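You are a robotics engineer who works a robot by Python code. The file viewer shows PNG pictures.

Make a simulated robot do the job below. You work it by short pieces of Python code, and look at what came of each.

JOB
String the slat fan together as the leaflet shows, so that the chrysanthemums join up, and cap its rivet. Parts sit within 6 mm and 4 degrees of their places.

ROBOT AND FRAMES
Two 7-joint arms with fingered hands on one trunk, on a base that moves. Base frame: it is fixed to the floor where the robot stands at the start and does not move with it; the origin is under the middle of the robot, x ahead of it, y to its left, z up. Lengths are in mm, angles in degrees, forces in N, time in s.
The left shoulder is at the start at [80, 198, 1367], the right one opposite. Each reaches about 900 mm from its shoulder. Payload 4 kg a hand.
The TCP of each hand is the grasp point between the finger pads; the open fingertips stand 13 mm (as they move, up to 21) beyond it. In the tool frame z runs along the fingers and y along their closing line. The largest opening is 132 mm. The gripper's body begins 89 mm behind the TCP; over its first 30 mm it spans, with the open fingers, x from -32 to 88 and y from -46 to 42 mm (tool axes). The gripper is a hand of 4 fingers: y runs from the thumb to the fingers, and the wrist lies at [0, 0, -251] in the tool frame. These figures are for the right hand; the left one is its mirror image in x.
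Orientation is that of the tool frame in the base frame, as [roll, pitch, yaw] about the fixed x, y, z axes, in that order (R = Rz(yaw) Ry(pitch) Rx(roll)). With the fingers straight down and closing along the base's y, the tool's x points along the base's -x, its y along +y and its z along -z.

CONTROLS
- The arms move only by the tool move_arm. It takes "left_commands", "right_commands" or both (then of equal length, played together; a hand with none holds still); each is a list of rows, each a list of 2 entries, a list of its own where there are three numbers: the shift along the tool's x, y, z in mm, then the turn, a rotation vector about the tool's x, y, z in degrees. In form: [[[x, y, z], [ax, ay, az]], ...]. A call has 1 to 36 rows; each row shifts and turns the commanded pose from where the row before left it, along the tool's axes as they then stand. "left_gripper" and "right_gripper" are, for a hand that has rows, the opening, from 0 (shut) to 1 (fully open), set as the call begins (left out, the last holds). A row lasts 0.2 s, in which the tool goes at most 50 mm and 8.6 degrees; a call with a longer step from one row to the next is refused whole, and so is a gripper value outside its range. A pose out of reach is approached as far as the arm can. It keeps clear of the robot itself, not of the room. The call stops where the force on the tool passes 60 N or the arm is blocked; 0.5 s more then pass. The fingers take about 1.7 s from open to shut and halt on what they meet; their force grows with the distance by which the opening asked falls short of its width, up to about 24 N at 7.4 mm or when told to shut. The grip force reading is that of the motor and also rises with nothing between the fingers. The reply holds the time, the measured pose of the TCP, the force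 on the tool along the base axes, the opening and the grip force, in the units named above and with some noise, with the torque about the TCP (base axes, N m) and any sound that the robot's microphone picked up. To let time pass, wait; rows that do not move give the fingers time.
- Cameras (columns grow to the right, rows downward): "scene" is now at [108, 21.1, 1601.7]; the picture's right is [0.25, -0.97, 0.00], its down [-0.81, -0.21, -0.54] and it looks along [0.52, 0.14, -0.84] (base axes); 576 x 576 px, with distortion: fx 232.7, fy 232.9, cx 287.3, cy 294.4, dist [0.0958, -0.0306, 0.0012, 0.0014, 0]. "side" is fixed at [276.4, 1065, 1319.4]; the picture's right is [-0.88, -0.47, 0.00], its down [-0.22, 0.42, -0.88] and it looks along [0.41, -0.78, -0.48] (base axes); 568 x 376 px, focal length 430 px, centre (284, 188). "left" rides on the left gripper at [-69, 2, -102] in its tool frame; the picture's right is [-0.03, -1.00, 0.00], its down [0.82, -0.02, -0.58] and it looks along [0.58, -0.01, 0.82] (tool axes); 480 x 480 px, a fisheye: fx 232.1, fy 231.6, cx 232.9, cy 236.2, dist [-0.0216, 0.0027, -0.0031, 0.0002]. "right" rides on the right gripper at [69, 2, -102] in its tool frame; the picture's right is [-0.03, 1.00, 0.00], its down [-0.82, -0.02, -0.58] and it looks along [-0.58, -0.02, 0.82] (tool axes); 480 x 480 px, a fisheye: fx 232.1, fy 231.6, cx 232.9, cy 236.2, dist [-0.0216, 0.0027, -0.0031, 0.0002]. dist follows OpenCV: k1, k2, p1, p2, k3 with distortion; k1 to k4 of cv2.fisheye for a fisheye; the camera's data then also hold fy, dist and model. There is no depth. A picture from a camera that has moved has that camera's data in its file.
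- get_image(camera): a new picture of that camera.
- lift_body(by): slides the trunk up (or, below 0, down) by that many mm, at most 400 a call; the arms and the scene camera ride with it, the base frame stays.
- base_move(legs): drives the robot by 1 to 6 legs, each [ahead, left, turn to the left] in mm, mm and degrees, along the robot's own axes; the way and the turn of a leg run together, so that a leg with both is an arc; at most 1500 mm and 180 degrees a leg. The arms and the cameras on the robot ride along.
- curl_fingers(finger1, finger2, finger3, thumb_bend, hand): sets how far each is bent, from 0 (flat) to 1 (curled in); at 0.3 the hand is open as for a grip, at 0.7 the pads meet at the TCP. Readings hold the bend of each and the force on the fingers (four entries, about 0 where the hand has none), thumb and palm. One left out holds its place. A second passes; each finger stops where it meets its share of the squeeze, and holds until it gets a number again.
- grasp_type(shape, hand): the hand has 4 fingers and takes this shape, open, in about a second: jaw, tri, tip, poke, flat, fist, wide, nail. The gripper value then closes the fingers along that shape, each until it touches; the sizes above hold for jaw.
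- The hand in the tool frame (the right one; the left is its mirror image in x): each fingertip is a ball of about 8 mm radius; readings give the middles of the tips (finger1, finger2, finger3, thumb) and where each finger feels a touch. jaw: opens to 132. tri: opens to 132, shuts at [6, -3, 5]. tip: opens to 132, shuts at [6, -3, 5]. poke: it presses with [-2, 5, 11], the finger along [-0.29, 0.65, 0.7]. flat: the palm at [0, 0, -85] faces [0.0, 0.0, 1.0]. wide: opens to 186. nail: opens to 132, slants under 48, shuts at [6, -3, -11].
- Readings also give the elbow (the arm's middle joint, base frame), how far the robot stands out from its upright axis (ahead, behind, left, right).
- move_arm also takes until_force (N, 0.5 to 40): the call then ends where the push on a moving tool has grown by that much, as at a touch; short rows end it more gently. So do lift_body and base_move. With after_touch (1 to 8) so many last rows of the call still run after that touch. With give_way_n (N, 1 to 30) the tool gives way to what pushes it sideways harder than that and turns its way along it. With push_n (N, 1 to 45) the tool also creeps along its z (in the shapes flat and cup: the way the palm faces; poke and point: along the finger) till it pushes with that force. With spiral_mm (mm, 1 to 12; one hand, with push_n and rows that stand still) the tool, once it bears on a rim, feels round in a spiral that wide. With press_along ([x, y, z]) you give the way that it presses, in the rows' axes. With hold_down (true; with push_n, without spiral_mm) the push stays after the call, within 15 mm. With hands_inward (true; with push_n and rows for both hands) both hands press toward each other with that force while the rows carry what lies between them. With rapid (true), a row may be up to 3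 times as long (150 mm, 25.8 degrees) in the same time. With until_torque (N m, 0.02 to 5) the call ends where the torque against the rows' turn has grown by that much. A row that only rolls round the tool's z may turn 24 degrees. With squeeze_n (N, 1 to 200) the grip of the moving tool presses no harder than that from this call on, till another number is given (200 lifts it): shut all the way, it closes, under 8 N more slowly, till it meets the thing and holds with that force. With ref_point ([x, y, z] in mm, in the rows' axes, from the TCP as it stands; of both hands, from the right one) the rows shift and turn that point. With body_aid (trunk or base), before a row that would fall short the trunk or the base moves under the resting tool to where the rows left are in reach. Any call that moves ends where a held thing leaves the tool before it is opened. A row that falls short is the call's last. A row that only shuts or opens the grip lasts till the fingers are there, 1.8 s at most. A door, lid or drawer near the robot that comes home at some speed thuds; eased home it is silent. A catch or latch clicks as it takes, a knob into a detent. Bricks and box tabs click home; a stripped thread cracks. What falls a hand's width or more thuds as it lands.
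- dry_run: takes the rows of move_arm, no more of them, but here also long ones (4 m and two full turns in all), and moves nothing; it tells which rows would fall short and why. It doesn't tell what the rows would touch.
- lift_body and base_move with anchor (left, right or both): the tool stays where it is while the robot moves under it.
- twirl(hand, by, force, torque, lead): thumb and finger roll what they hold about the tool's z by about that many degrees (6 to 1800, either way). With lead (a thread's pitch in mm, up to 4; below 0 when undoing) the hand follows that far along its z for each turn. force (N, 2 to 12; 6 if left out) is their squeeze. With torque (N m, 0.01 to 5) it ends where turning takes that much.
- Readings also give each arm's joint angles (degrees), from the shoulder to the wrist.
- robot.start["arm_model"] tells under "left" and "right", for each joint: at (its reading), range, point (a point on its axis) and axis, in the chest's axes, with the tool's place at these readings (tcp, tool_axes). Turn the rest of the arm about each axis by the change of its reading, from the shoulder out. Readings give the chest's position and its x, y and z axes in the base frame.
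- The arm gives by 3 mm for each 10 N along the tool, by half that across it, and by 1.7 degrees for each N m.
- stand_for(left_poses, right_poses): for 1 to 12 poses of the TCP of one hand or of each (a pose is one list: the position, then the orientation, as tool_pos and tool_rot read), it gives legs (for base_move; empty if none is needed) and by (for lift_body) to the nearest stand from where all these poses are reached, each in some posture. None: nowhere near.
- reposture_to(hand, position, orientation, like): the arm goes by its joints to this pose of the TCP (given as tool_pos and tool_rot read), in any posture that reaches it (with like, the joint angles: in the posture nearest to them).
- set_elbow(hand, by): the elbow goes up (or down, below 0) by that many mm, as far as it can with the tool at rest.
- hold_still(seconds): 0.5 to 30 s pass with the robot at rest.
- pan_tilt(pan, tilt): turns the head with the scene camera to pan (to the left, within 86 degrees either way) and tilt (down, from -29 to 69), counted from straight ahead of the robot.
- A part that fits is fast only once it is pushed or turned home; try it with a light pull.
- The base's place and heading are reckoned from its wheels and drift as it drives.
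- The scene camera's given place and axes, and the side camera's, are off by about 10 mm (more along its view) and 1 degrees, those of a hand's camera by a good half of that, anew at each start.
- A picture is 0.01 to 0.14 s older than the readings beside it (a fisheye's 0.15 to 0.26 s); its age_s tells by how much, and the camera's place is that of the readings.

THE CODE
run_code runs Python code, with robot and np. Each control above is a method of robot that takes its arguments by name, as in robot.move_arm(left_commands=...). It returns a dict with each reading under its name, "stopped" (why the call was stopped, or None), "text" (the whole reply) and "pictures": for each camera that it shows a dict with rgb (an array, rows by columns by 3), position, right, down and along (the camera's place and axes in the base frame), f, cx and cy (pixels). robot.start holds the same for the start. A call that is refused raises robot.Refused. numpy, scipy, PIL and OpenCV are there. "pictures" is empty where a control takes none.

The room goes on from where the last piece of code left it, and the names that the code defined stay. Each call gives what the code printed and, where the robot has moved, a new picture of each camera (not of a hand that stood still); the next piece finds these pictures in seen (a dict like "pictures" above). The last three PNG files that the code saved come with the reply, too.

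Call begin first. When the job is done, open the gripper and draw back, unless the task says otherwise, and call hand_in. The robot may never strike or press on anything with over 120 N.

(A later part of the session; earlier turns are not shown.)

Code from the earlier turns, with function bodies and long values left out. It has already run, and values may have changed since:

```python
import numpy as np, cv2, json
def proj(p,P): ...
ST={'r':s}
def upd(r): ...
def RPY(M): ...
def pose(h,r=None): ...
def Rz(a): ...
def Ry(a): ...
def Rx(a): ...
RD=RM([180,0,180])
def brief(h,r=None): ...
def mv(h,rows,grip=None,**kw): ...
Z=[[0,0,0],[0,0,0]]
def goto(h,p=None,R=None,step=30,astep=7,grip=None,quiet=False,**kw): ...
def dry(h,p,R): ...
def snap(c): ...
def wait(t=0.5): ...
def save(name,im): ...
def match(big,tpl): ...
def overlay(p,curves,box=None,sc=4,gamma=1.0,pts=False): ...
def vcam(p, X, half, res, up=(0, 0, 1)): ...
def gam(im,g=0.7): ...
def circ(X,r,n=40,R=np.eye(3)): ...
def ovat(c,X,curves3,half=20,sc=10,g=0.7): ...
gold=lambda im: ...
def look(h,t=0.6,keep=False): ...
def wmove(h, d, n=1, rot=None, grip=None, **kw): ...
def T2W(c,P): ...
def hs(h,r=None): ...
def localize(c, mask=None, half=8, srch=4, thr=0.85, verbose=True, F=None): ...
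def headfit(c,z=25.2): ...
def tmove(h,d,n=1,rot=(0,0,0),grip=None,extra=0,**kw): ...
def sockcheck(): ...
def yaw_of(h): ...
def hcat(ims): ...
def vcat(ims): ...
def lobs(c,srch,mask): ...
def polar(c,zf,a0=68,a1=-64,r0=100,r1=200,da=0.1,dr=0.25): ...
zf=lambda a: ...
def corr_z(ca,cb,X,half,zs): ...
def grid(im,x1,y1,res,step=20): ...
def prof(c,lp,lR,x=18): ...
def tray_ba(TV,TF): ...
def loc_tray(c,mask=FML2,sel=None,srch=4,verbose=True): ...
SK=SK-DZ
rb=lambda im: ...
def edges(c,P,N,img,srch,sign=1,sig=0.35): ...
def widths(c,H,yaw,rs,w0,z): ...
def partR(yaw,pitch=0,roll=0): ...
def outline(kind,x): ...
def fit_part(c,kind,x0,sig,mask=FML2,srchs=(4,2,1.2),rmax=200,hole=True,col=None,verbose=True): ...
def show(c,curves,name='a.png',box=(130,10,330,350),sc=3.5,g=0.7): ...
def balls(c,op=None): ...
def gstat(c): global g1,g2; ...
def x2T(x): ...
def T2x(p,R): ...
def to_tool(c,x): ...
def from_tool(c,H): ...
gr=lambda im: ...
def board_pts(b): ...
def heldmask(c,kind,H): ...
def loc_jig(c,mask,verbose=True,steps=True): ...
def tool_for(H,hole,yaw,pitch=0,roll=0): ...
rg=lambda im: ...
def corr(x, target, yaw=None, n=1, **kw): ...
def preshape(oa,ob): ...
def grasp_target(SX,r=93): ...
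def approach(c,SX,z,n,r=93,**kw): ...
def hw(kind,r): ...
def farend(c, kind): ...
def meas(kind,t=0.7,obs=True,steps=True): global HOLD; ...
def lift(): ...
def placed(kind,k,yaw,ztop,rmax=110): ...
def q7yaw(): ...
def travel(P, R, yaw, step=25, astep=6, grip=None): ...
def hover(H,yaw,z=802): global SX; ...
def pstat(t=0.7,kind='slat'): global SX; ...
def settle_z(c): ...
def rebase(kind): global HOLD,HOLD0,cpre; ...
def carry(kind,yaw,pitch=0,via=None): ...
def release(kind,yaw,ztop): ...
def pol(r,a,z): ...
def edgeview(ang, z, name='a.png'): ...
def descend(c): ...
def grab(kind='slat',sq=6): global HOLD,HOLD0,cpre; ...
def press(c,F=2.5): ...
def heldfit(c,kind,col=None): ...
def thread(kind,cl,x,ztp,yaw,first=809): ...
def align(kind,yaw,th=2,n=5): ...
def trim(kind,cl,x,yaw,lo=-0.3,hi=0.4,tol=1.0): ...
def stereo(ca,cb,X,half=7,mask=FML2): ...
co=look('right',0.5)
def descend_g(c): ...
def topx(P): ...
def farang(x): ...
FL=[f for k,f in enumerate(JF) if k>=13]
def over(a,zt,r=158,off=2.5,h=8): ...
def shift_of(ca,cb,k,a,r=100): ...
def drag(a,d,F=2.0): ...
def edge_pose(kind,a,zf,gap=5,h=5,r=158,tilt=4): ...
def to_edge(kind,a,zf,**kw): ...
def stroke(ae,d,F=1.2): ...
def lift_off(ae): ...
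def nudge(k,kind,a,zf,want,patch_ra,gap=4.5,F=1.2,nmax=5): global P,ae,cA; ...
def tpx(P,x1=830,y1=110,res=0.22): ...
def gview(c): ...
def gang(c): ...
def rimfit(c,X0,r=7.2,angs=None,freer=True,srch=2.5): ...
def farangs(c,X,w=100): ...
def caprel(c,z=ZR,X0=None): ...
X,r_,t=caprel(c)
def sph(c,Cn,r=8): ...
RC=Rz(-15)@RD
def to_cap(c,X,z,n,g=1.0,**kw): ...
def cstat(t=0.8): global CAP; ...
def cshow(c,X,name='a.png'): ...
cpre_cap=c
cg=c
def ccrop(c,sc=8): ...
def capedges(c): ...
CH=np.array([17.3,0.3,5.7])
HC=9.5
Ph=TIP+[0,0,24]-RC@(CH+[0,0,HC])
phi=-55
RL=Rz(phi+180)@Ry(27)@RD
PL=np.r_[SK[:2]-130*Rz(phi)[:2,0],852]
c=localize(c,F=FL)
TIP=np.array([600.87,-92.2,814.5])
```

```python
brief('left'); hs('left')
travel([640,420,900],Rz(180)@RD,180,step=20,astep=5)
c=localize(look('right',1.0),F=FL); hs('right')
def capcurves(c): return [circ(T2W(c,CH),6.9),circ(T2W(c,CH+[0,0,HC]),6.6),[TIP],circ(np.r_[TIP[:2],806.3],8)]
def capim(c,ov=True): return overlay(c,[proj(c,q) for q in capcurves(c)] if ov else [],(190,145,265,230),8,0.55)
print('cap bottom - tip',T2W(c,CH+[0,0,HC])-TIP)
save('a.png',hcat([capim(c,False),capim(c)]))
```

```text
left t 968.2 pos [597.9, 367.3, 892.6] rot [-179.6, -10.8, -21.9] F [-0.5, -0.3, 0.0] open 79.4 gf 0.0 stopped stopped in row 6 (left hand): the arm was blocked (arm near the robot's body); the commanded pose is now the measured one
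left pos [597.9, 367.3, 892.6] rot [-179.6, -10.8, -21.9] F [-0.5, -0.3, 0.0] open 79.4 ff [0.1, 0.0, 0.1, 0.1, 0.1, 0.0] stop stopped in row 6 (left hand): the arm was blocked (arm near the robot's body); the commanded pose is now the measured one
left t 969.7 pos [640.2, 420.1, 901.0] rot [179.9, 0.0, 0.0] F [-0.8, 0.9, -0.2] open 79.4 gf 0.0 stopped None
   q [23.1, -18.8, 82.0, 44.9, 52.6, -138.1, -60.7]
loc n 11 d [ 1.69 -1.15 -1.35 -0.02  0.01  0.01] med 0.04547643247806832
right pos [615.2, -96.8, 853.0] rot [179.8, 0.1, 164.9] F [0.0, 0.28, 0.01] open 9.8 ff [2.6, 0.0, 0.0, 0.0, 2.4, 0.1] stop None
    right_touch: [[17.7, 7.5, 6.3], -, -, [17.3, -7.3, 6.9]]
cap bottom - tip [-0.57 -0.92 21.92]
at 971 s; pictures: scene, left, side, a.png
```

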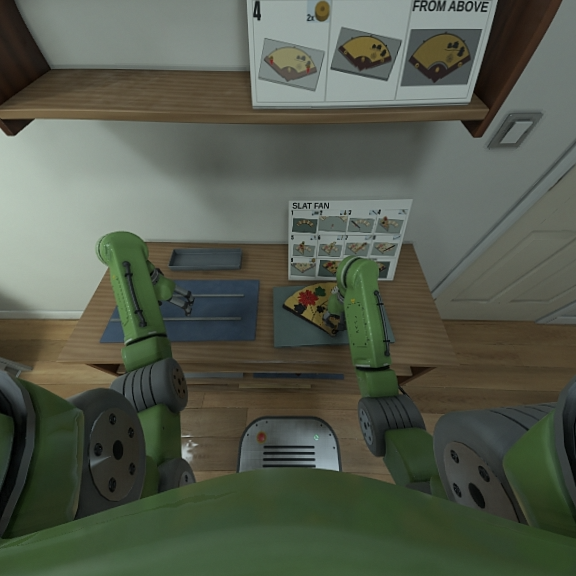

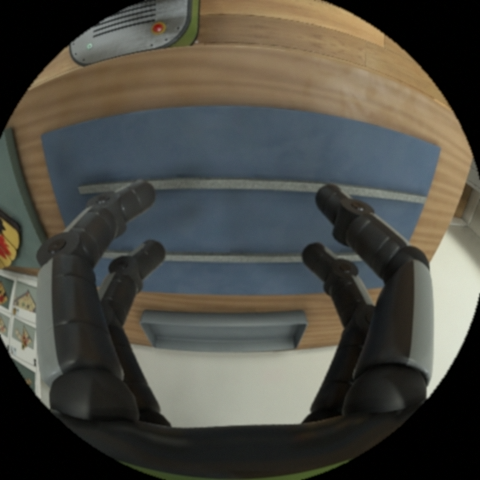

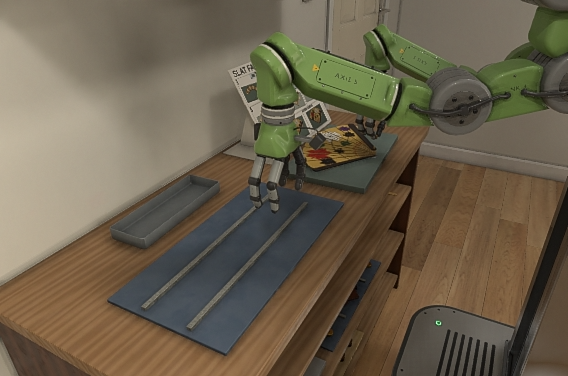

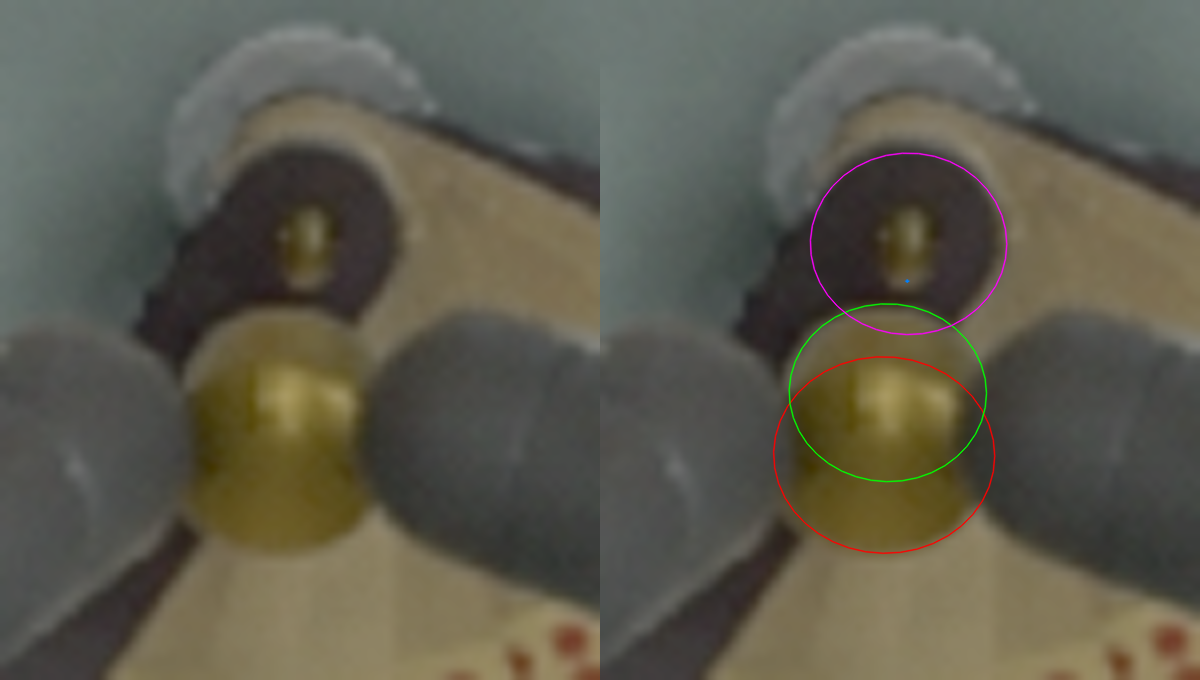

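```python
TIP=np.array([600.65,-92.2,814.5])
def capmeas(t=0.9):
    c=localize(look('right',t),F=FL,verbose=False); e=T2W(c,CH+[0,0,HC])-TIP; st=c['st']
    print('cap-tip',e,'rot',RPY(c['tR']),'F',st['right_mean force'],'ff',st['right_finger forces'],st.get('right_touch',''),'t',st['time']); c['e']=e; return c
def capmove(c,gap,n,g=0.7,**kw):
    d=-g*c['e']; d[2]=gap-c['e'][2]; return wmove('right',d,n,**kw)
c=capmeas(0.5); capmove(c,9,4,1.0); c=capmeas(); im0=capim(c)
capmove(c,2.8,4,0.8); c=capmeas()
for i in range(5):
    if np.linalg.norm(c['e'][:2])<0.55 and c['e'][2]<3.2: break
    capmove(c,2.3,1,0.6); c=capmeas()
save('a.png',hcat([im0,capim(c,False),capim(c)]))
```

```text
cap-tip [ 0.14 -0.93 21.77] rot [179.83   0.09 164.91] F [-0.14, 0.34, 0.2] ff [2.6, 0.0, 0.0, 0.0, 2.5, 0.0] [[17.9, 7.1, 6.1], None, None, [17.5, -6.2, 7.3]] t 971.2
cap-tip [-0.    0.13  8.43] rot [179.83   0.1  164.92] F [0.22, 0.09, 0.13] ff [2.6, 0.1, 0.1, 0.0, 2.4, 0.1] [[18.1, 7.2, 6.3], None, None, [16.8, -6.6, 6.5]] t 973.1
cap-tip [-0.03  0.59  3.3 ] rot [179.81   0.1  164.92] F [-0.15, -0.13, 0.26] ff [2.7, 0.0, 0.0, 0.0, 2.4, 0.0] [[17.9, 5.8, 6.0], None, None, [16.7, -7.4, 7.2]] t 975.1
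cap-tip [ 0.46 -0.44  2.2 ] rot [179.8    0.1  164.91] F [0.36, 0.41, -0.33] ff [2.6, 0.0, 0.0, 0.0, 2.5, 0.0] [[17.9, 6.3, 6.1], None, None, [17.3, -6.7, 6.7]] t 976.6
cap-tip [ 0.67 -0.5   2.11] rot [179.81   0.1  164.91] F [0.13, 0.09, -0.07] ff [2.6, 0.1, 0.1, 0.0, 2.4, 0.0] [[17.5, 5.5, 6.1], None, None, [17.6, -6.5, 7.1]] t 977.7
cap-tip [-1.18  0.46  2.25] rot [179.77   0.1  164.9 ] F [-0.3, 0.07, 0.0] ff [0.0, 0.0, 0.0, 0.0, 0.0, 0.1]  t 979.3
cap-tip [-1.12  0.44  2.2 ] rot [179.77   0.1  164.9 ] F [0.12, 0.05, -0.06] ff [0.1, 0.1, 0.0, 0.0, 0.0, 0.0]  t 980.9
cap-tip [ 0.26 -0.33  2.7 ] rot [179.82   0.09 164.92] F [-0.25, -0.14, 0.32] ff [0.1, 0.0, 0.0, 0.1, 0.1, 0.0]  t 982.2
at 982 s; pictures: scene, right, side, a.png
```

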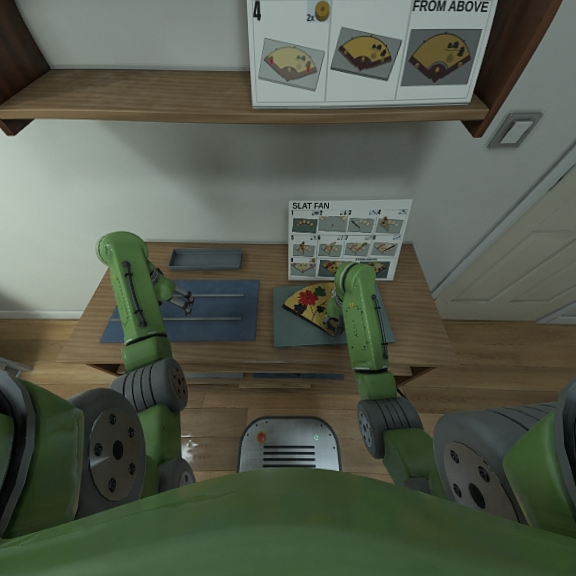

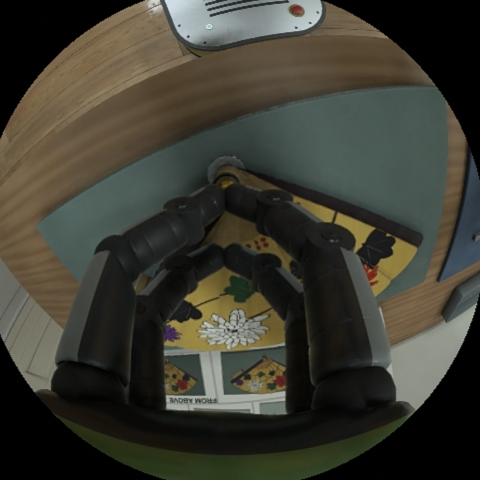

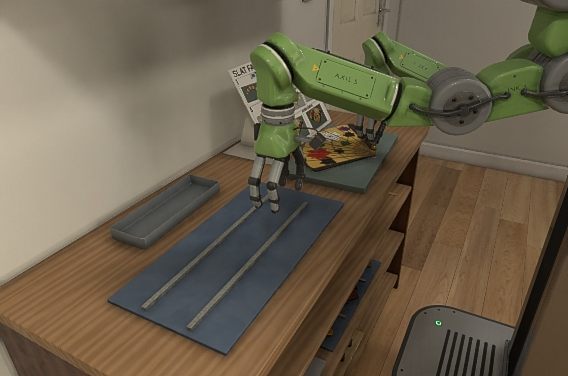

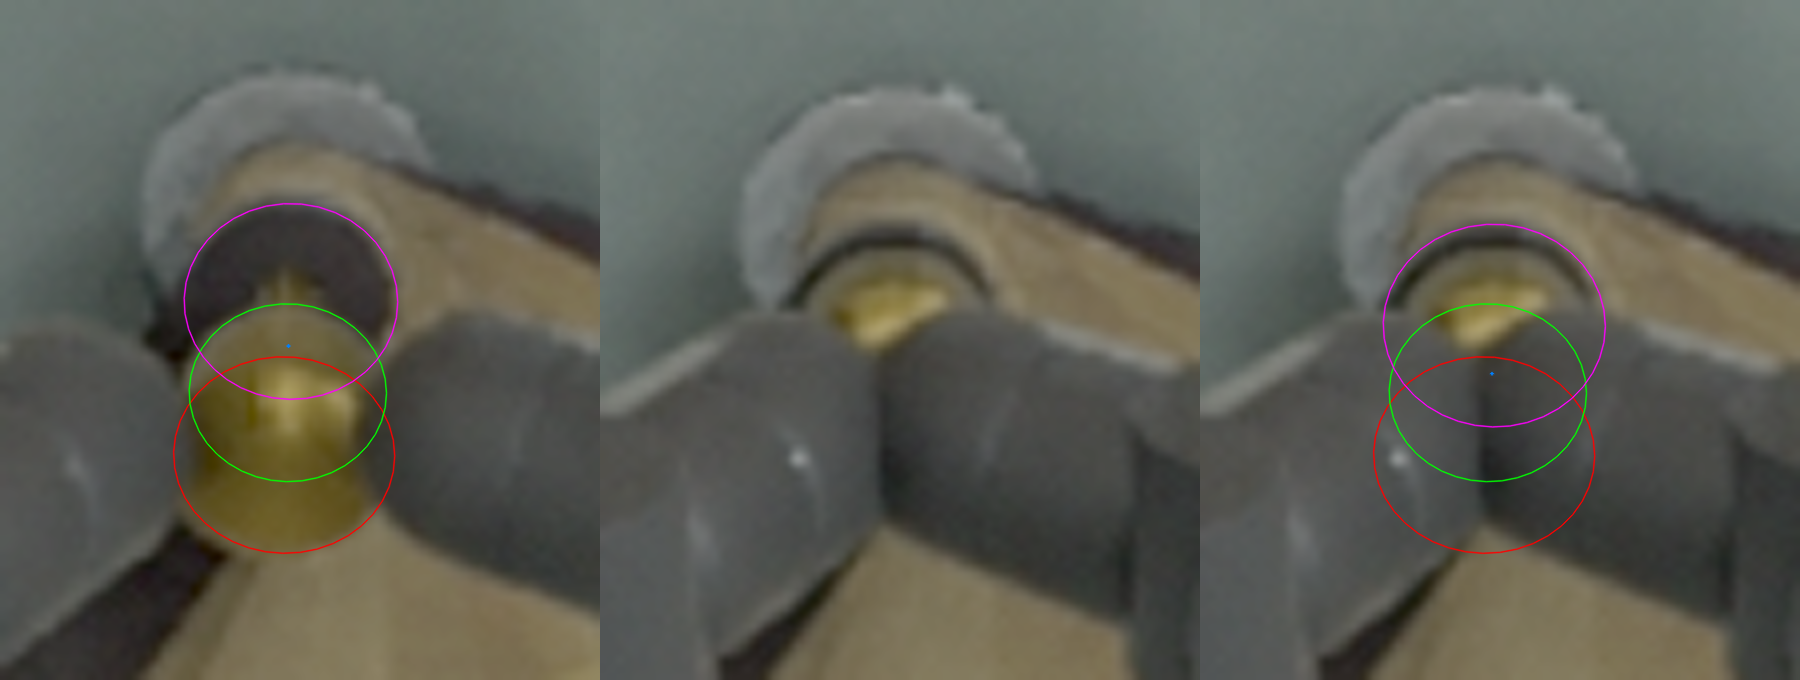

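```python
print(ST['r']['text'][-400:])
wmove('right',[0,0,14],4); mv('right',[Z]*6,0.4)
c=localize(look('right',0.7,True),F=FL); ctop=c
def seat_curves(zb): return [circ(np.r_[TIP[:2],zb+9.3],6.9),circ(np.r_[TIP[:2],zb],6.3),circ(np.r_[TIP[:2],806.3],8)]
X=np.r_[TIP[:2],808]
save('a.png',hcat([ovat(c,X,[],28,11,0.55),ovat(c,X,seat_curves(806.3),28,11,0.55)]))
```

```text
8]]
right_joint angles: [-6.3, -18.9, 48.2, 81.7, 123.3, 143.9, 54.7]
right_elbow: [317.8, -131.1, 1011.6]
trunk travel left (down, up): [-706.0, 134.0]
robot x, y, heading: [176.8, 59.4, 0.3]
stands out: [519.0, 275.0, 433.0, 275.0]
chest position: [181.5, 59.9, 1296.4]
chest axes: [[1.0, 0.0024, -0.0017], [-0.0024, 1.0, -0.0005], [0.0017, 0.0005, 1.0]]
head pan, tilt: [0.1, 57.0]
stops so far: 2
loc n 15 d [ 0.56 -0.05 -0.41 -0.05  0.01  0.01] med 0.06410598564634995
at 986 s; pictures: scene, right, side, a.png
```

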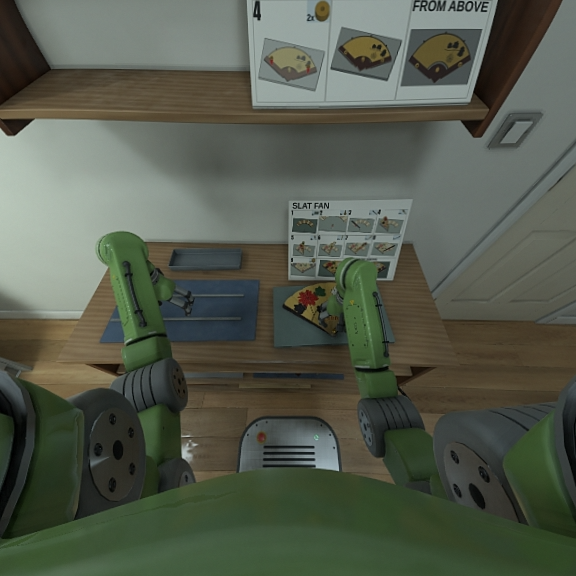

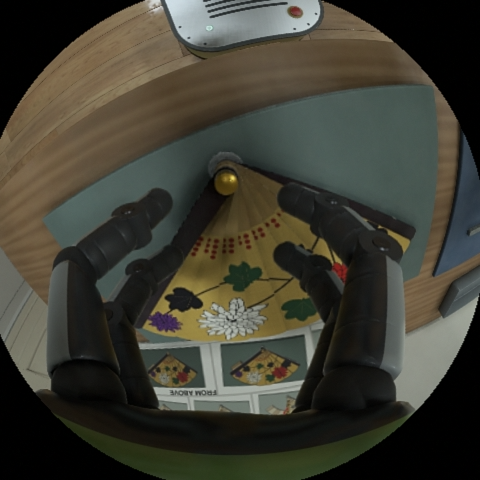

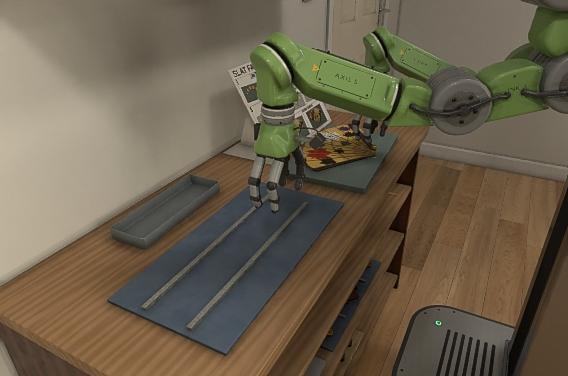

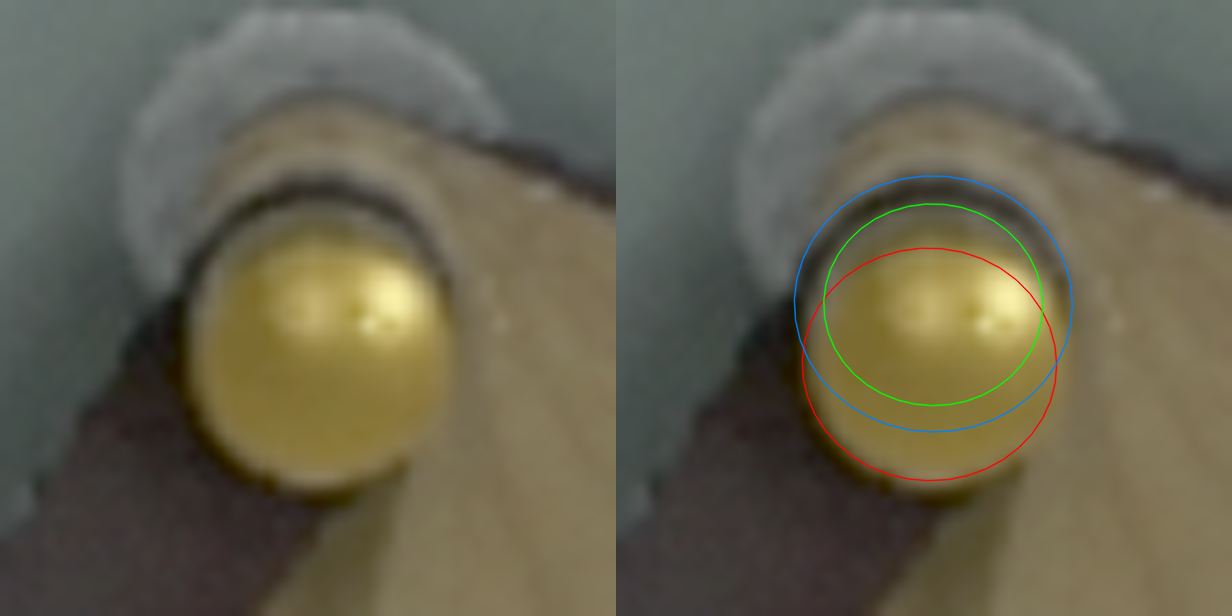

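```python
wmove('right',[0,0,25],3); mv('right',[Z]*6,0.8)
RS=Rz(66)@Ry(-36)@RD; PS=np.array([578,-148,838.])
def side_look():
    goto('right',[615,-140,872],Rz(40)@Ry(-10)@RD,step=15,quiet=True)
    print(dry('right',PS+[0,0,25],RS)[:60]) if False else None
    goto('right',PS+[0,0,25],RS,step=12,astep=5,quiet=True); goto('right',PS,RS,step=8)
    c=look('right',0.8,True); cs=[c['rgb'].astype(np.float32)]+[snap('right')['rgb'].astype(np.float32) for i in range(3)]
    c['rgb']=np.mean(cs,0).round().astype(np.uint8); return c
cs0=side_look(); print(cs0['position'])
save('a.png',gam(vcam(cs0,np.r_[TIP[:2],802],24,0.05)))
```

```text
right t 995.2 pos [578.8, -148.8, 840.4] rot [-179.9, 35.9, -114.1] F [-0.4, 0.6, 0.7] open 105.5 gf 0.1 stopped None
[ 526.69 -249.73  878.96]
at 996 s; pictures: scene, right, side, a.png
```

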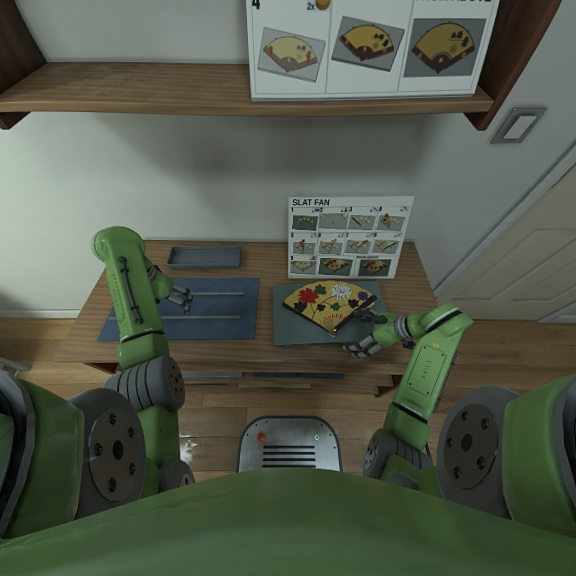

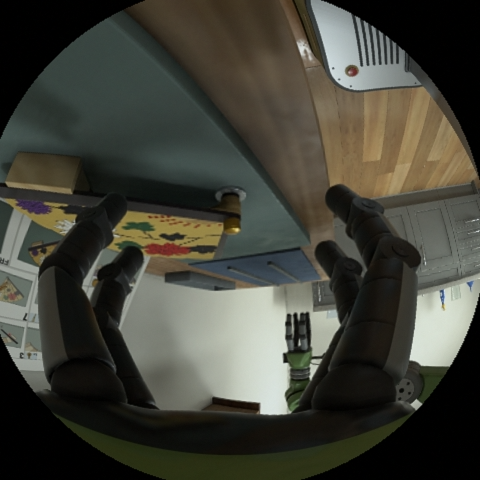

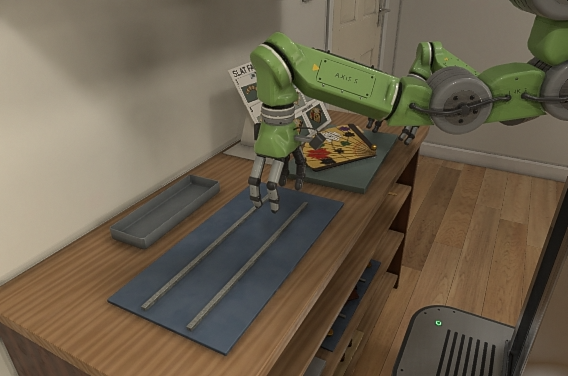

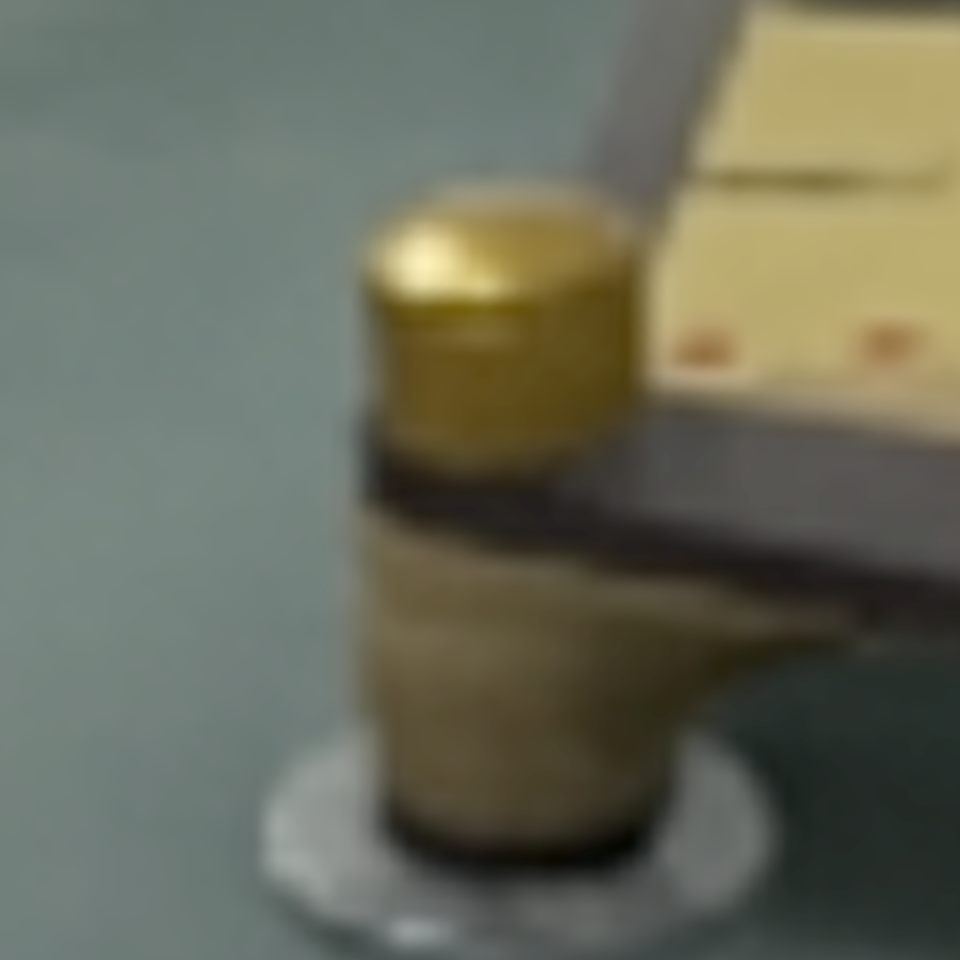

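```python
goto('right',PS+[0,0,30],RS,step=10,quiet=True); goto('right',[615,-140,880],Rz(40)@Ry(-10)@RD,step=15,astep=5,quiet=True); goto('right',[625,-100,875],RD,step=15)
r=upd(robot.grasp_type(shape='poke',hand='right')); print([l for l in r['text'].split('\n') if not l.startswith('left')][:14])
r=wait(1.0); print(r['right_fingertips'],r['right_bend'],r['right_opening'])
c=look('right',0.5)
save('a.png',overlay(c,[proj(c,sph(c,T2W(c,q))) for q in c['st']['right_fingertips']],(40,100,440,420),2.5,0.55))
```

```text
right t 1000.6 pos [624.4, -100.1, 874.4] rot [-179.7, 0.4, -179.7] F [0.0, -0.6, 0.7] open 105.5 gf 0.0 stopped None
['time: 1002.2', 'right_tool_pos: [624.3, -100.2, 874.3]', 'right_tool_rot: [-179.8, 0.5, -179.6]', 'right_wrist_force: [0.2, 0.2, -0.3]', 'right_torque: [0.01, -0.01, -0.02]', 'right_opening: 0.1', 'right_gripper_force: 0.0', 'right_shape: poke', 'right_bend: [0.8, 0.8, 0.81, 0.31]', 'right_finger forces: [0.0, 0.0, 0.1, 0.0, 0.0, 0.0]', 'right_fingertips: [[18.1, 10.5, -30.1], [-18.2, 9.7, -30.2], [-17.4, -8.2, -30.3], [2.0, 2.5, 6.1]]', 'right_joint angles: [-6.0, -18.4, 53.2, 80.8, 114.3, 154.1, 30.2]', 'right_elbow: [330.0, -132.2, 1027.8]', 'trunk travel left (down, up): [-714.0, 126.0]']
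[[18.4, 10.4, -32.9], [-18.3, 11.4, -32.2], [-17.6, -11.2, -32.9], [0.3, 0.3, 5.3]] [0.81, 0.8, 0.81, 0.31] 0.1
at 1004 s; pictures: scene, right, side, a.png
```

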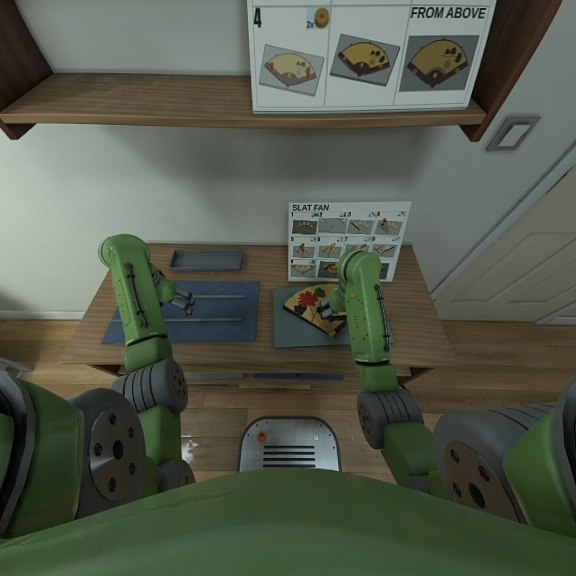

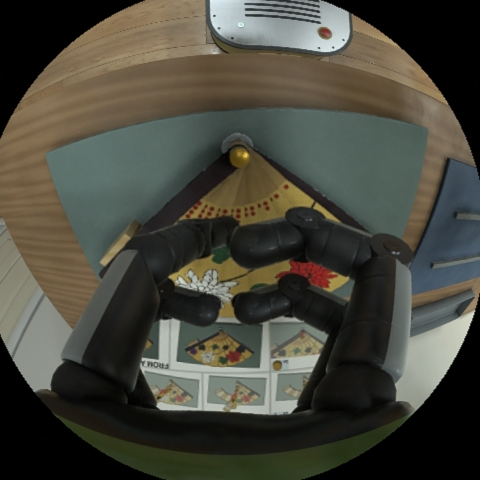

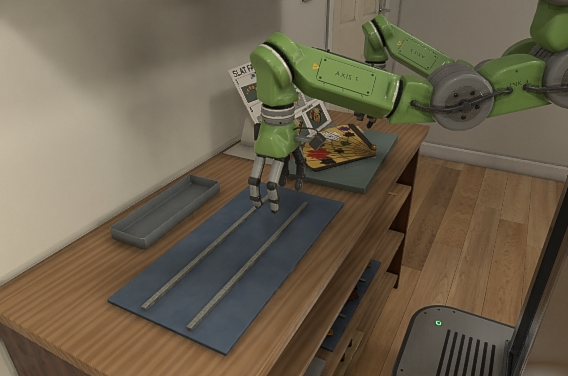

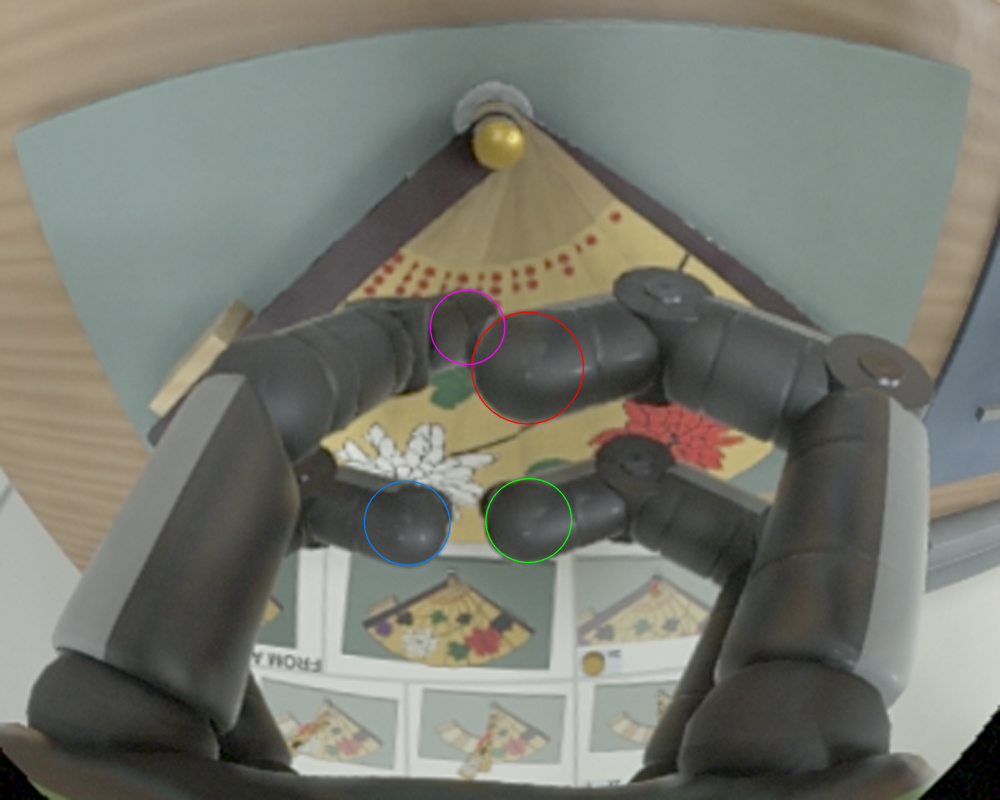

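```python
Xc,rc_,n_,m_=rimfit(ctop,np.r_[TIP[:2],816.3],6.9,angs=np.arange(-100,-10,4),freer=False); print('cap rim',Xc)
CT=np.array([600.8,-92.1,817.2])
RP=RD@Rx(13)@Ry(6); BALL=np.array([0.3,0.3,5.3])
dors=RP@np.array([0.4,-0.9,0]); dors[2]=0; dors/=np.linalg.norm(dors)
def poke_target(h): return CT-1.3*dors+[0,0,10+h]-RP@BALL
mv('right',[Z]*2,squeeze_n=200)
goto('right',poke_target(22),RP,step=10); c=localize(look('right',0.8),F=FL)
wmove('right',poke_target(6)-c['tp'],4); c=localize(look('right',0.8),F=FL); print('err',c['tp']-poke_target(6))
d=(poke_target(6)-c['tp'])*0.7; d[2]=poke_target(-3)[2]-c['tp'][2]
r=wmove('right',d,9,until_force=1.5); print(r['stopped'])
c=localize(look('right',0.8),F=FL); hs('right'); print('err',c['tp']-poke_target(0),c['st']['right_fingertips'])
def pim(c): return overlay(c,[proj(c,q) for q in (sph(c,T2W(c,c['st']['right_fingertips'][3])),circ(CT-[0,0,1],6.9))],(170,170,290,270),7,0.5)
save('a.png',pim(c))
```

```text
cap rim [600.42 -91.83 816.3 ]
right t 1005.6 pos [601.5, -91.8, 855.7] rot [-167.1, -6.1, 178.6] F [0.5, 0.2, 0.0] open 0.1 gf 0.1 stopped None
loc n 14 d [ 0.86  1.26 -0.36  0.01 -0.    0.02] med 0.04539661290559138
loc n 8 d [ 0.43 -0.27 -0.23 -0.02  0.01  0.01] med 0.03564791604733841
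err [1.53 0.76 0.5 ]
stopped in row 9 (right hand): the force on the tool changed by as much as was asked; the commanded pose now lies on the row's line, as far along as the tool got
loc n 7 d [ 0.82 -0.53 -0.96  0.02  0.01 -0.01] med 0.05900137674152006
right pos [601.3, -89.0, 831.6] rot [-167.1, -6.0, 178.6] F [-0.01, 0.13, 0.69] open 0.1 ff [0.1, 0.0, 0.1, 0.0, 0.0, 0.1] stop None
err [-0.08  0.5  -1.74] [[18.4, 10.4, -32.9], [-18.3, 11.4, -32.2], [-17.6, -11.2, -32.9], [0.3, 0.3, 5.3]]
at 1011 s; pictures: scene, right, side, a.png
```

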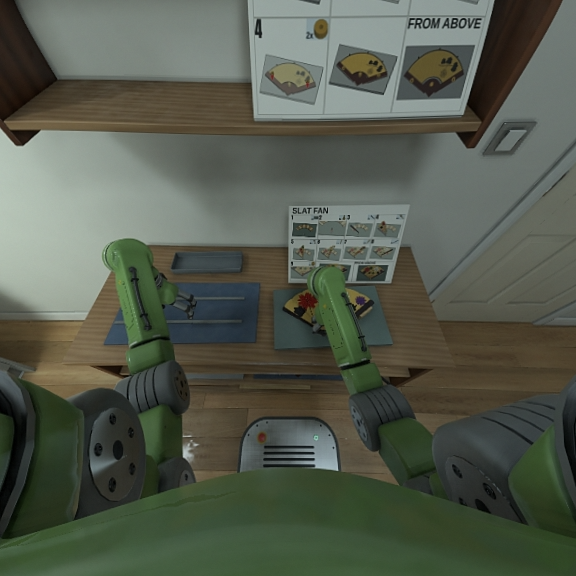

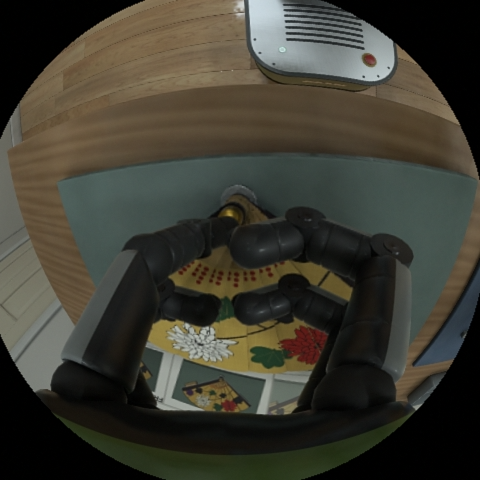

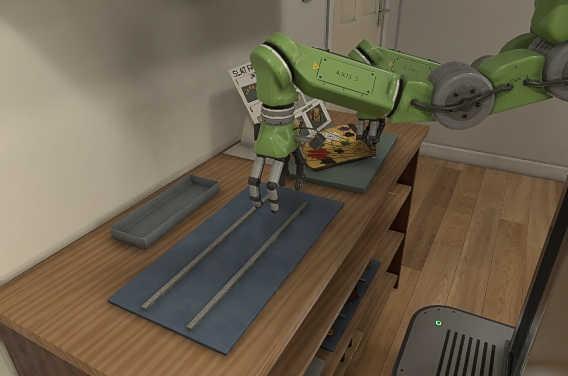

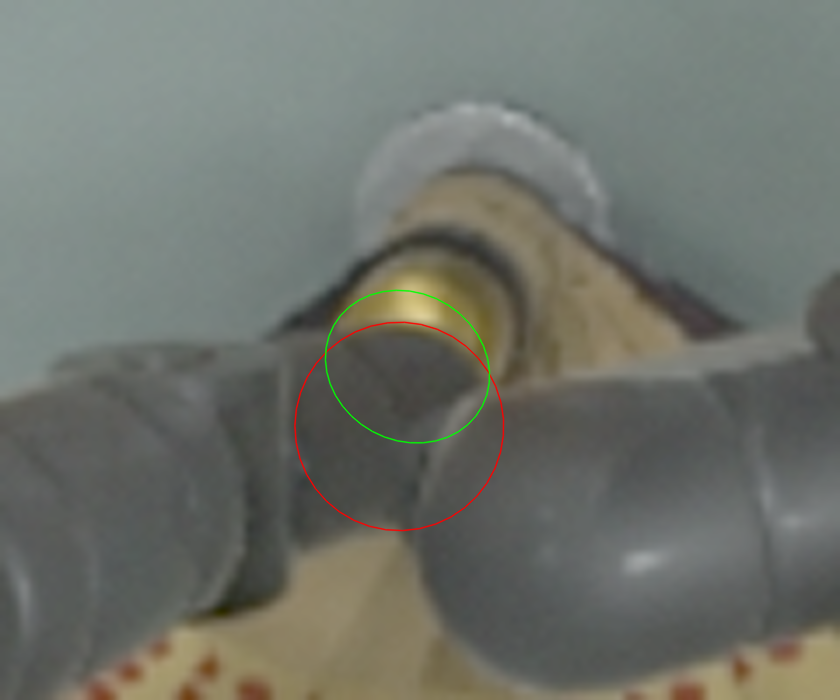

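```python
KN=set(l.split(':')[0] for l in ST['r']['text'].split('\n'))
def extra(r): 
    return [l for l in r['text'].split('\n') if l.split(':')[0] not in KN]
def pressF(F,n=8):
    R=pose('right')[1]; r=mv('right',[Z]*n,push_n=F,press_along=(R.T@[0,0,-1.]).tolist())
    print('push',F,'stop',r['stopped'],'pos',r['right_tool_pos'],'F',r.get('right_mean force'),r['right_wrist_force'],'ff',r['right_finger forces'],extra(r))
    c=localize(look('right',0.5),F=FL,verbose=False); st=c['st']; t=st.get('right_touch')
    print('    err',c['tp']-poke_target(0),'F',st['right_mean force'],'tip',st['right_fingertips'][3],'touch-CT',None if not t or t[3] is None else T2W(c,t[3])-CT,extra(st)); return c
c=pressF(4); im1=pim(c)
c=pressF(9); save('a.png',hcat([im1,pim(c)]))
```

```text
push 4 stop None pos [601.4, -89.6, 830.3] F [-0.48, -0.33, 3.36] [0.7, 0.5, 1.4] ff [0.0, 0.0, 0.0, 0.0, 1.1, 0.0] ['right_touch: [-, -, -, [2.4, 0.8, 15.1]]', "right joints allow a turn about the tool's z of: [140.0, -240.0]", 'heard: snap']
    err [-0.22  0.54 -2.5 ] F [-0.57, 0.08, 3.92] tip [0.2, -0.2, 4.6] touch-CT [-1.87 -1.18 -0.77] ['right_touch: [-, -, -, [1.5, -0.7, 14.2]]']
push 9 stop None pos [601.9, -89.4, 829.9] F [-0.86, -1.28, 8.03] [-1.6, -1.9, 10.0] ff [0.0, 0.0, 0.1, 0.0, 10.3, 0.1] ['right_touch: [-, -, -, [1.2, 0.2, 13.4]]', "right joints allow a turn about the tool's z of: [140.0, -240.0]", 'heard: snap']
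    err [ 0.33  1.01 -2.69] F [-1.58, -2.31, 10.73] tip [0.2, -0.2, 4.6] touch-CT [-1.26 -0.6  -0.89] ['right_touch: [-, -, -, [1.5, -0.6, 14.1]]']
at 1020 s; pictures: scene, side, a.png
```

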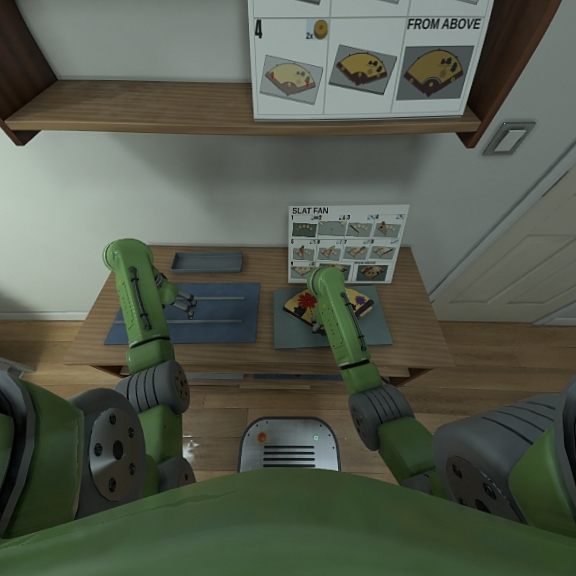

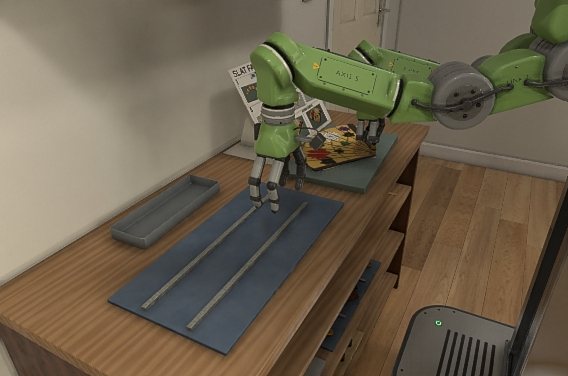

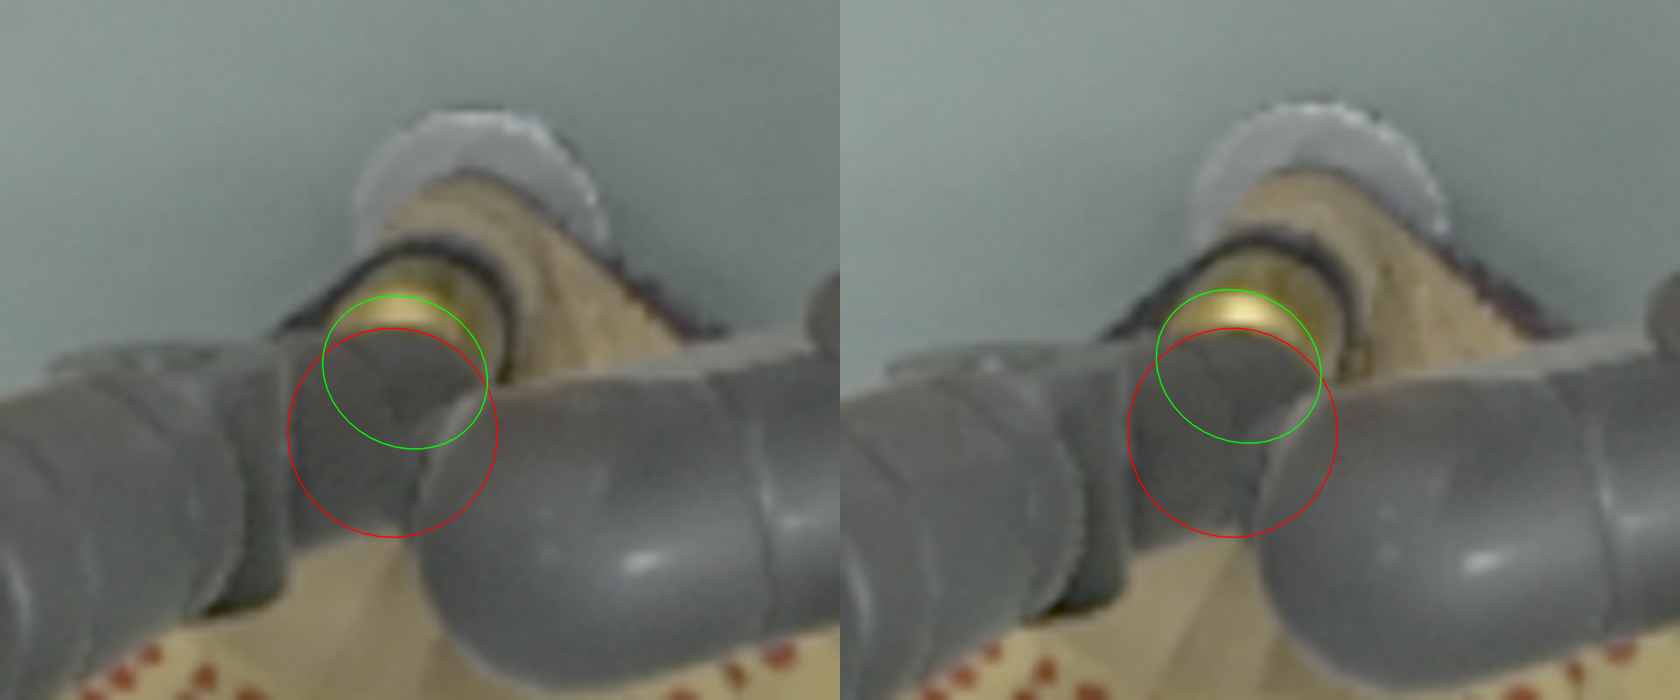

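```python
r=wmove('right',[-0.3,-0.5,0],1); print(extra(r))
c=pressF(15,8); im1=pim(c)
r=wmove('right',[0,0,6],6); print(extra(r),r['right_wrist_force'])
r=wmove('right',[0,0,25],3); print(extra(r))
c=localize(look('right',0.7,True),F=FL); save('a.png',hcat([im1,ovat(c,np.r_[TIP[:2],808],seat_curves(806.3),28,12.5,0.55)]))
```

```text
['right_touch: [-, -, -, [1.3, 0.3, 14.6]]', "right joints allow a turn about the tool's z of: [140.0, -240.0]"]
push 15 stop None pos [602.3, -89.7, 830.1] F [-0.98, -1.92, 14.77] [-0.4, -1.7, 15.8] ff [0.0, 0.1, 0.1, 0.1, 15.2, 0.0] ['right_touch: [-, -, -, [1.5, 0.5, 14.6]]', "right joints allow a turn about the tool's z of: [140.0, -240.0]"]
    err [ 0.26 -0.36 -2.49] F [-0.69, -2.04, 15.55] tip [0.2, -0.2, 4.6] touch-CT [-1.92 -1.8   0.05] ['right_touch: [-, -, -, [2.2, -0.6, 13.4]]']
['right_touch: [-, -, -, [2.2, 1.0, 14.9]]', "right joints allow a turn about the tool's z of: [140.0, -240.0]"] [-0.2, -0.7, 1.5]
["right joints allow a turn about the tool's z of: [140.0, -230.0]"]
loc n 13 d [ 1.53 -0.38 -0.97 -0.02  0.01  0.01] med 0.0483112177488465
at 1026 s; pictures: scene, right, side, a.png
```

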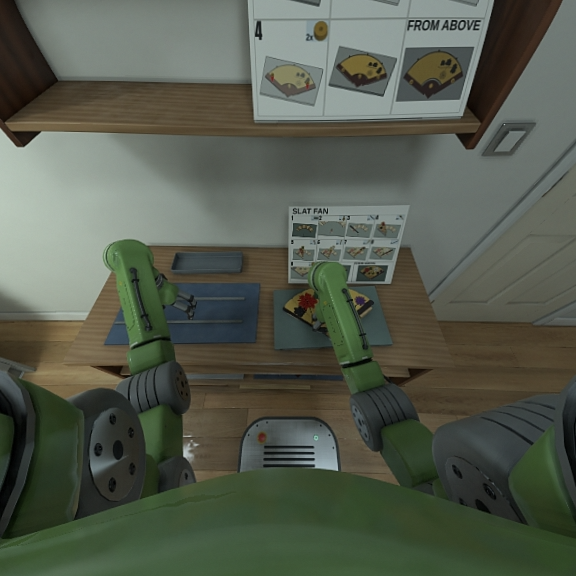

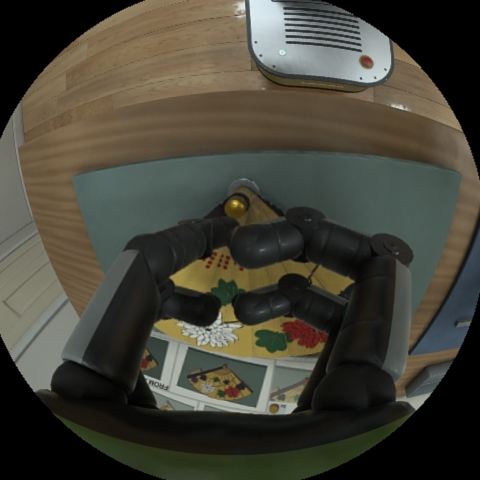

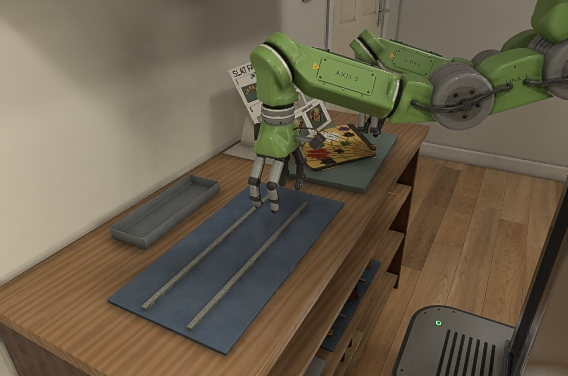

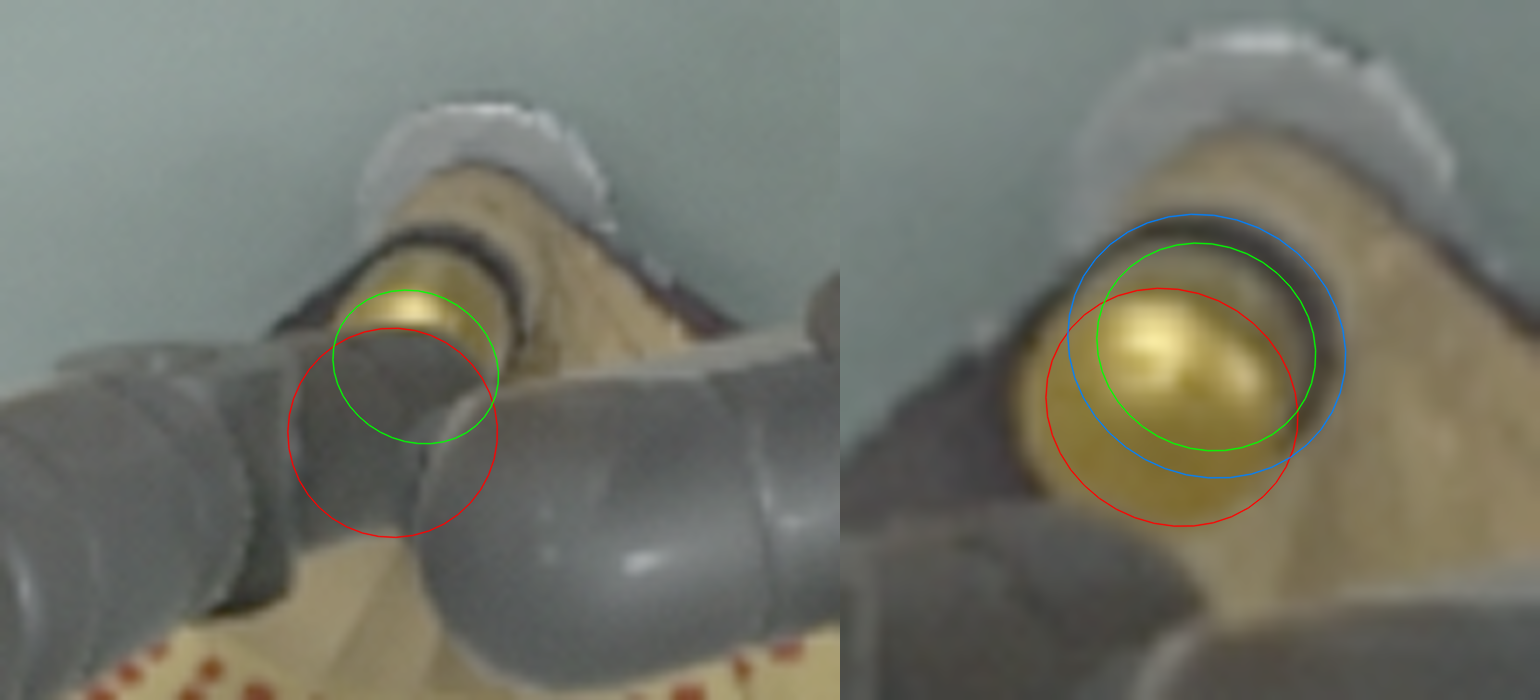

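```python
goto('right',[610,-100,878],RD,step=12)
upd(robot.grasp_type(shape='jaw',hand='right')); mv('right',[Z]*3,0.8)
cs1=side_look()
X=np.r_[TIP[:2],802]
a=gam(vcam(cs0,X,24,0.07)); b=gam(vcam(cs1,X,24,0.07))
# register on the socket ring
d,sc=match(b[470:,100:620].astype(np.float32),a[520:660,160:560].astype(np.float32)); print(d,sc)
d2,sc2=match(b[60:420,180:560].astype(np.float32),a[120:360,240:500].astype(np.float32)); print(d2,sc2)
save('a.png',hcat([a,b]))
```

```text
right t 1027.1 pos [611.8, -101.9, 877.6] rot [-180.0, -0.1, 179.9] F [-0.2, -0.5, -0.3] open 0.1 gf 0.1 stopped None
right t 1034.7 pos [576.9, -148.0, 838.7] rot [179.8, 35.8, -114.0] F [-0.4, -0.5, 0.7] open 103.9 gf 0.1 stopped None
[-3.35 14.37] 0.9834615588188171
[ -0.26 -17.34] 0.9694250226020813
at 1035 s; pictures: scene, right, side, a.png
```

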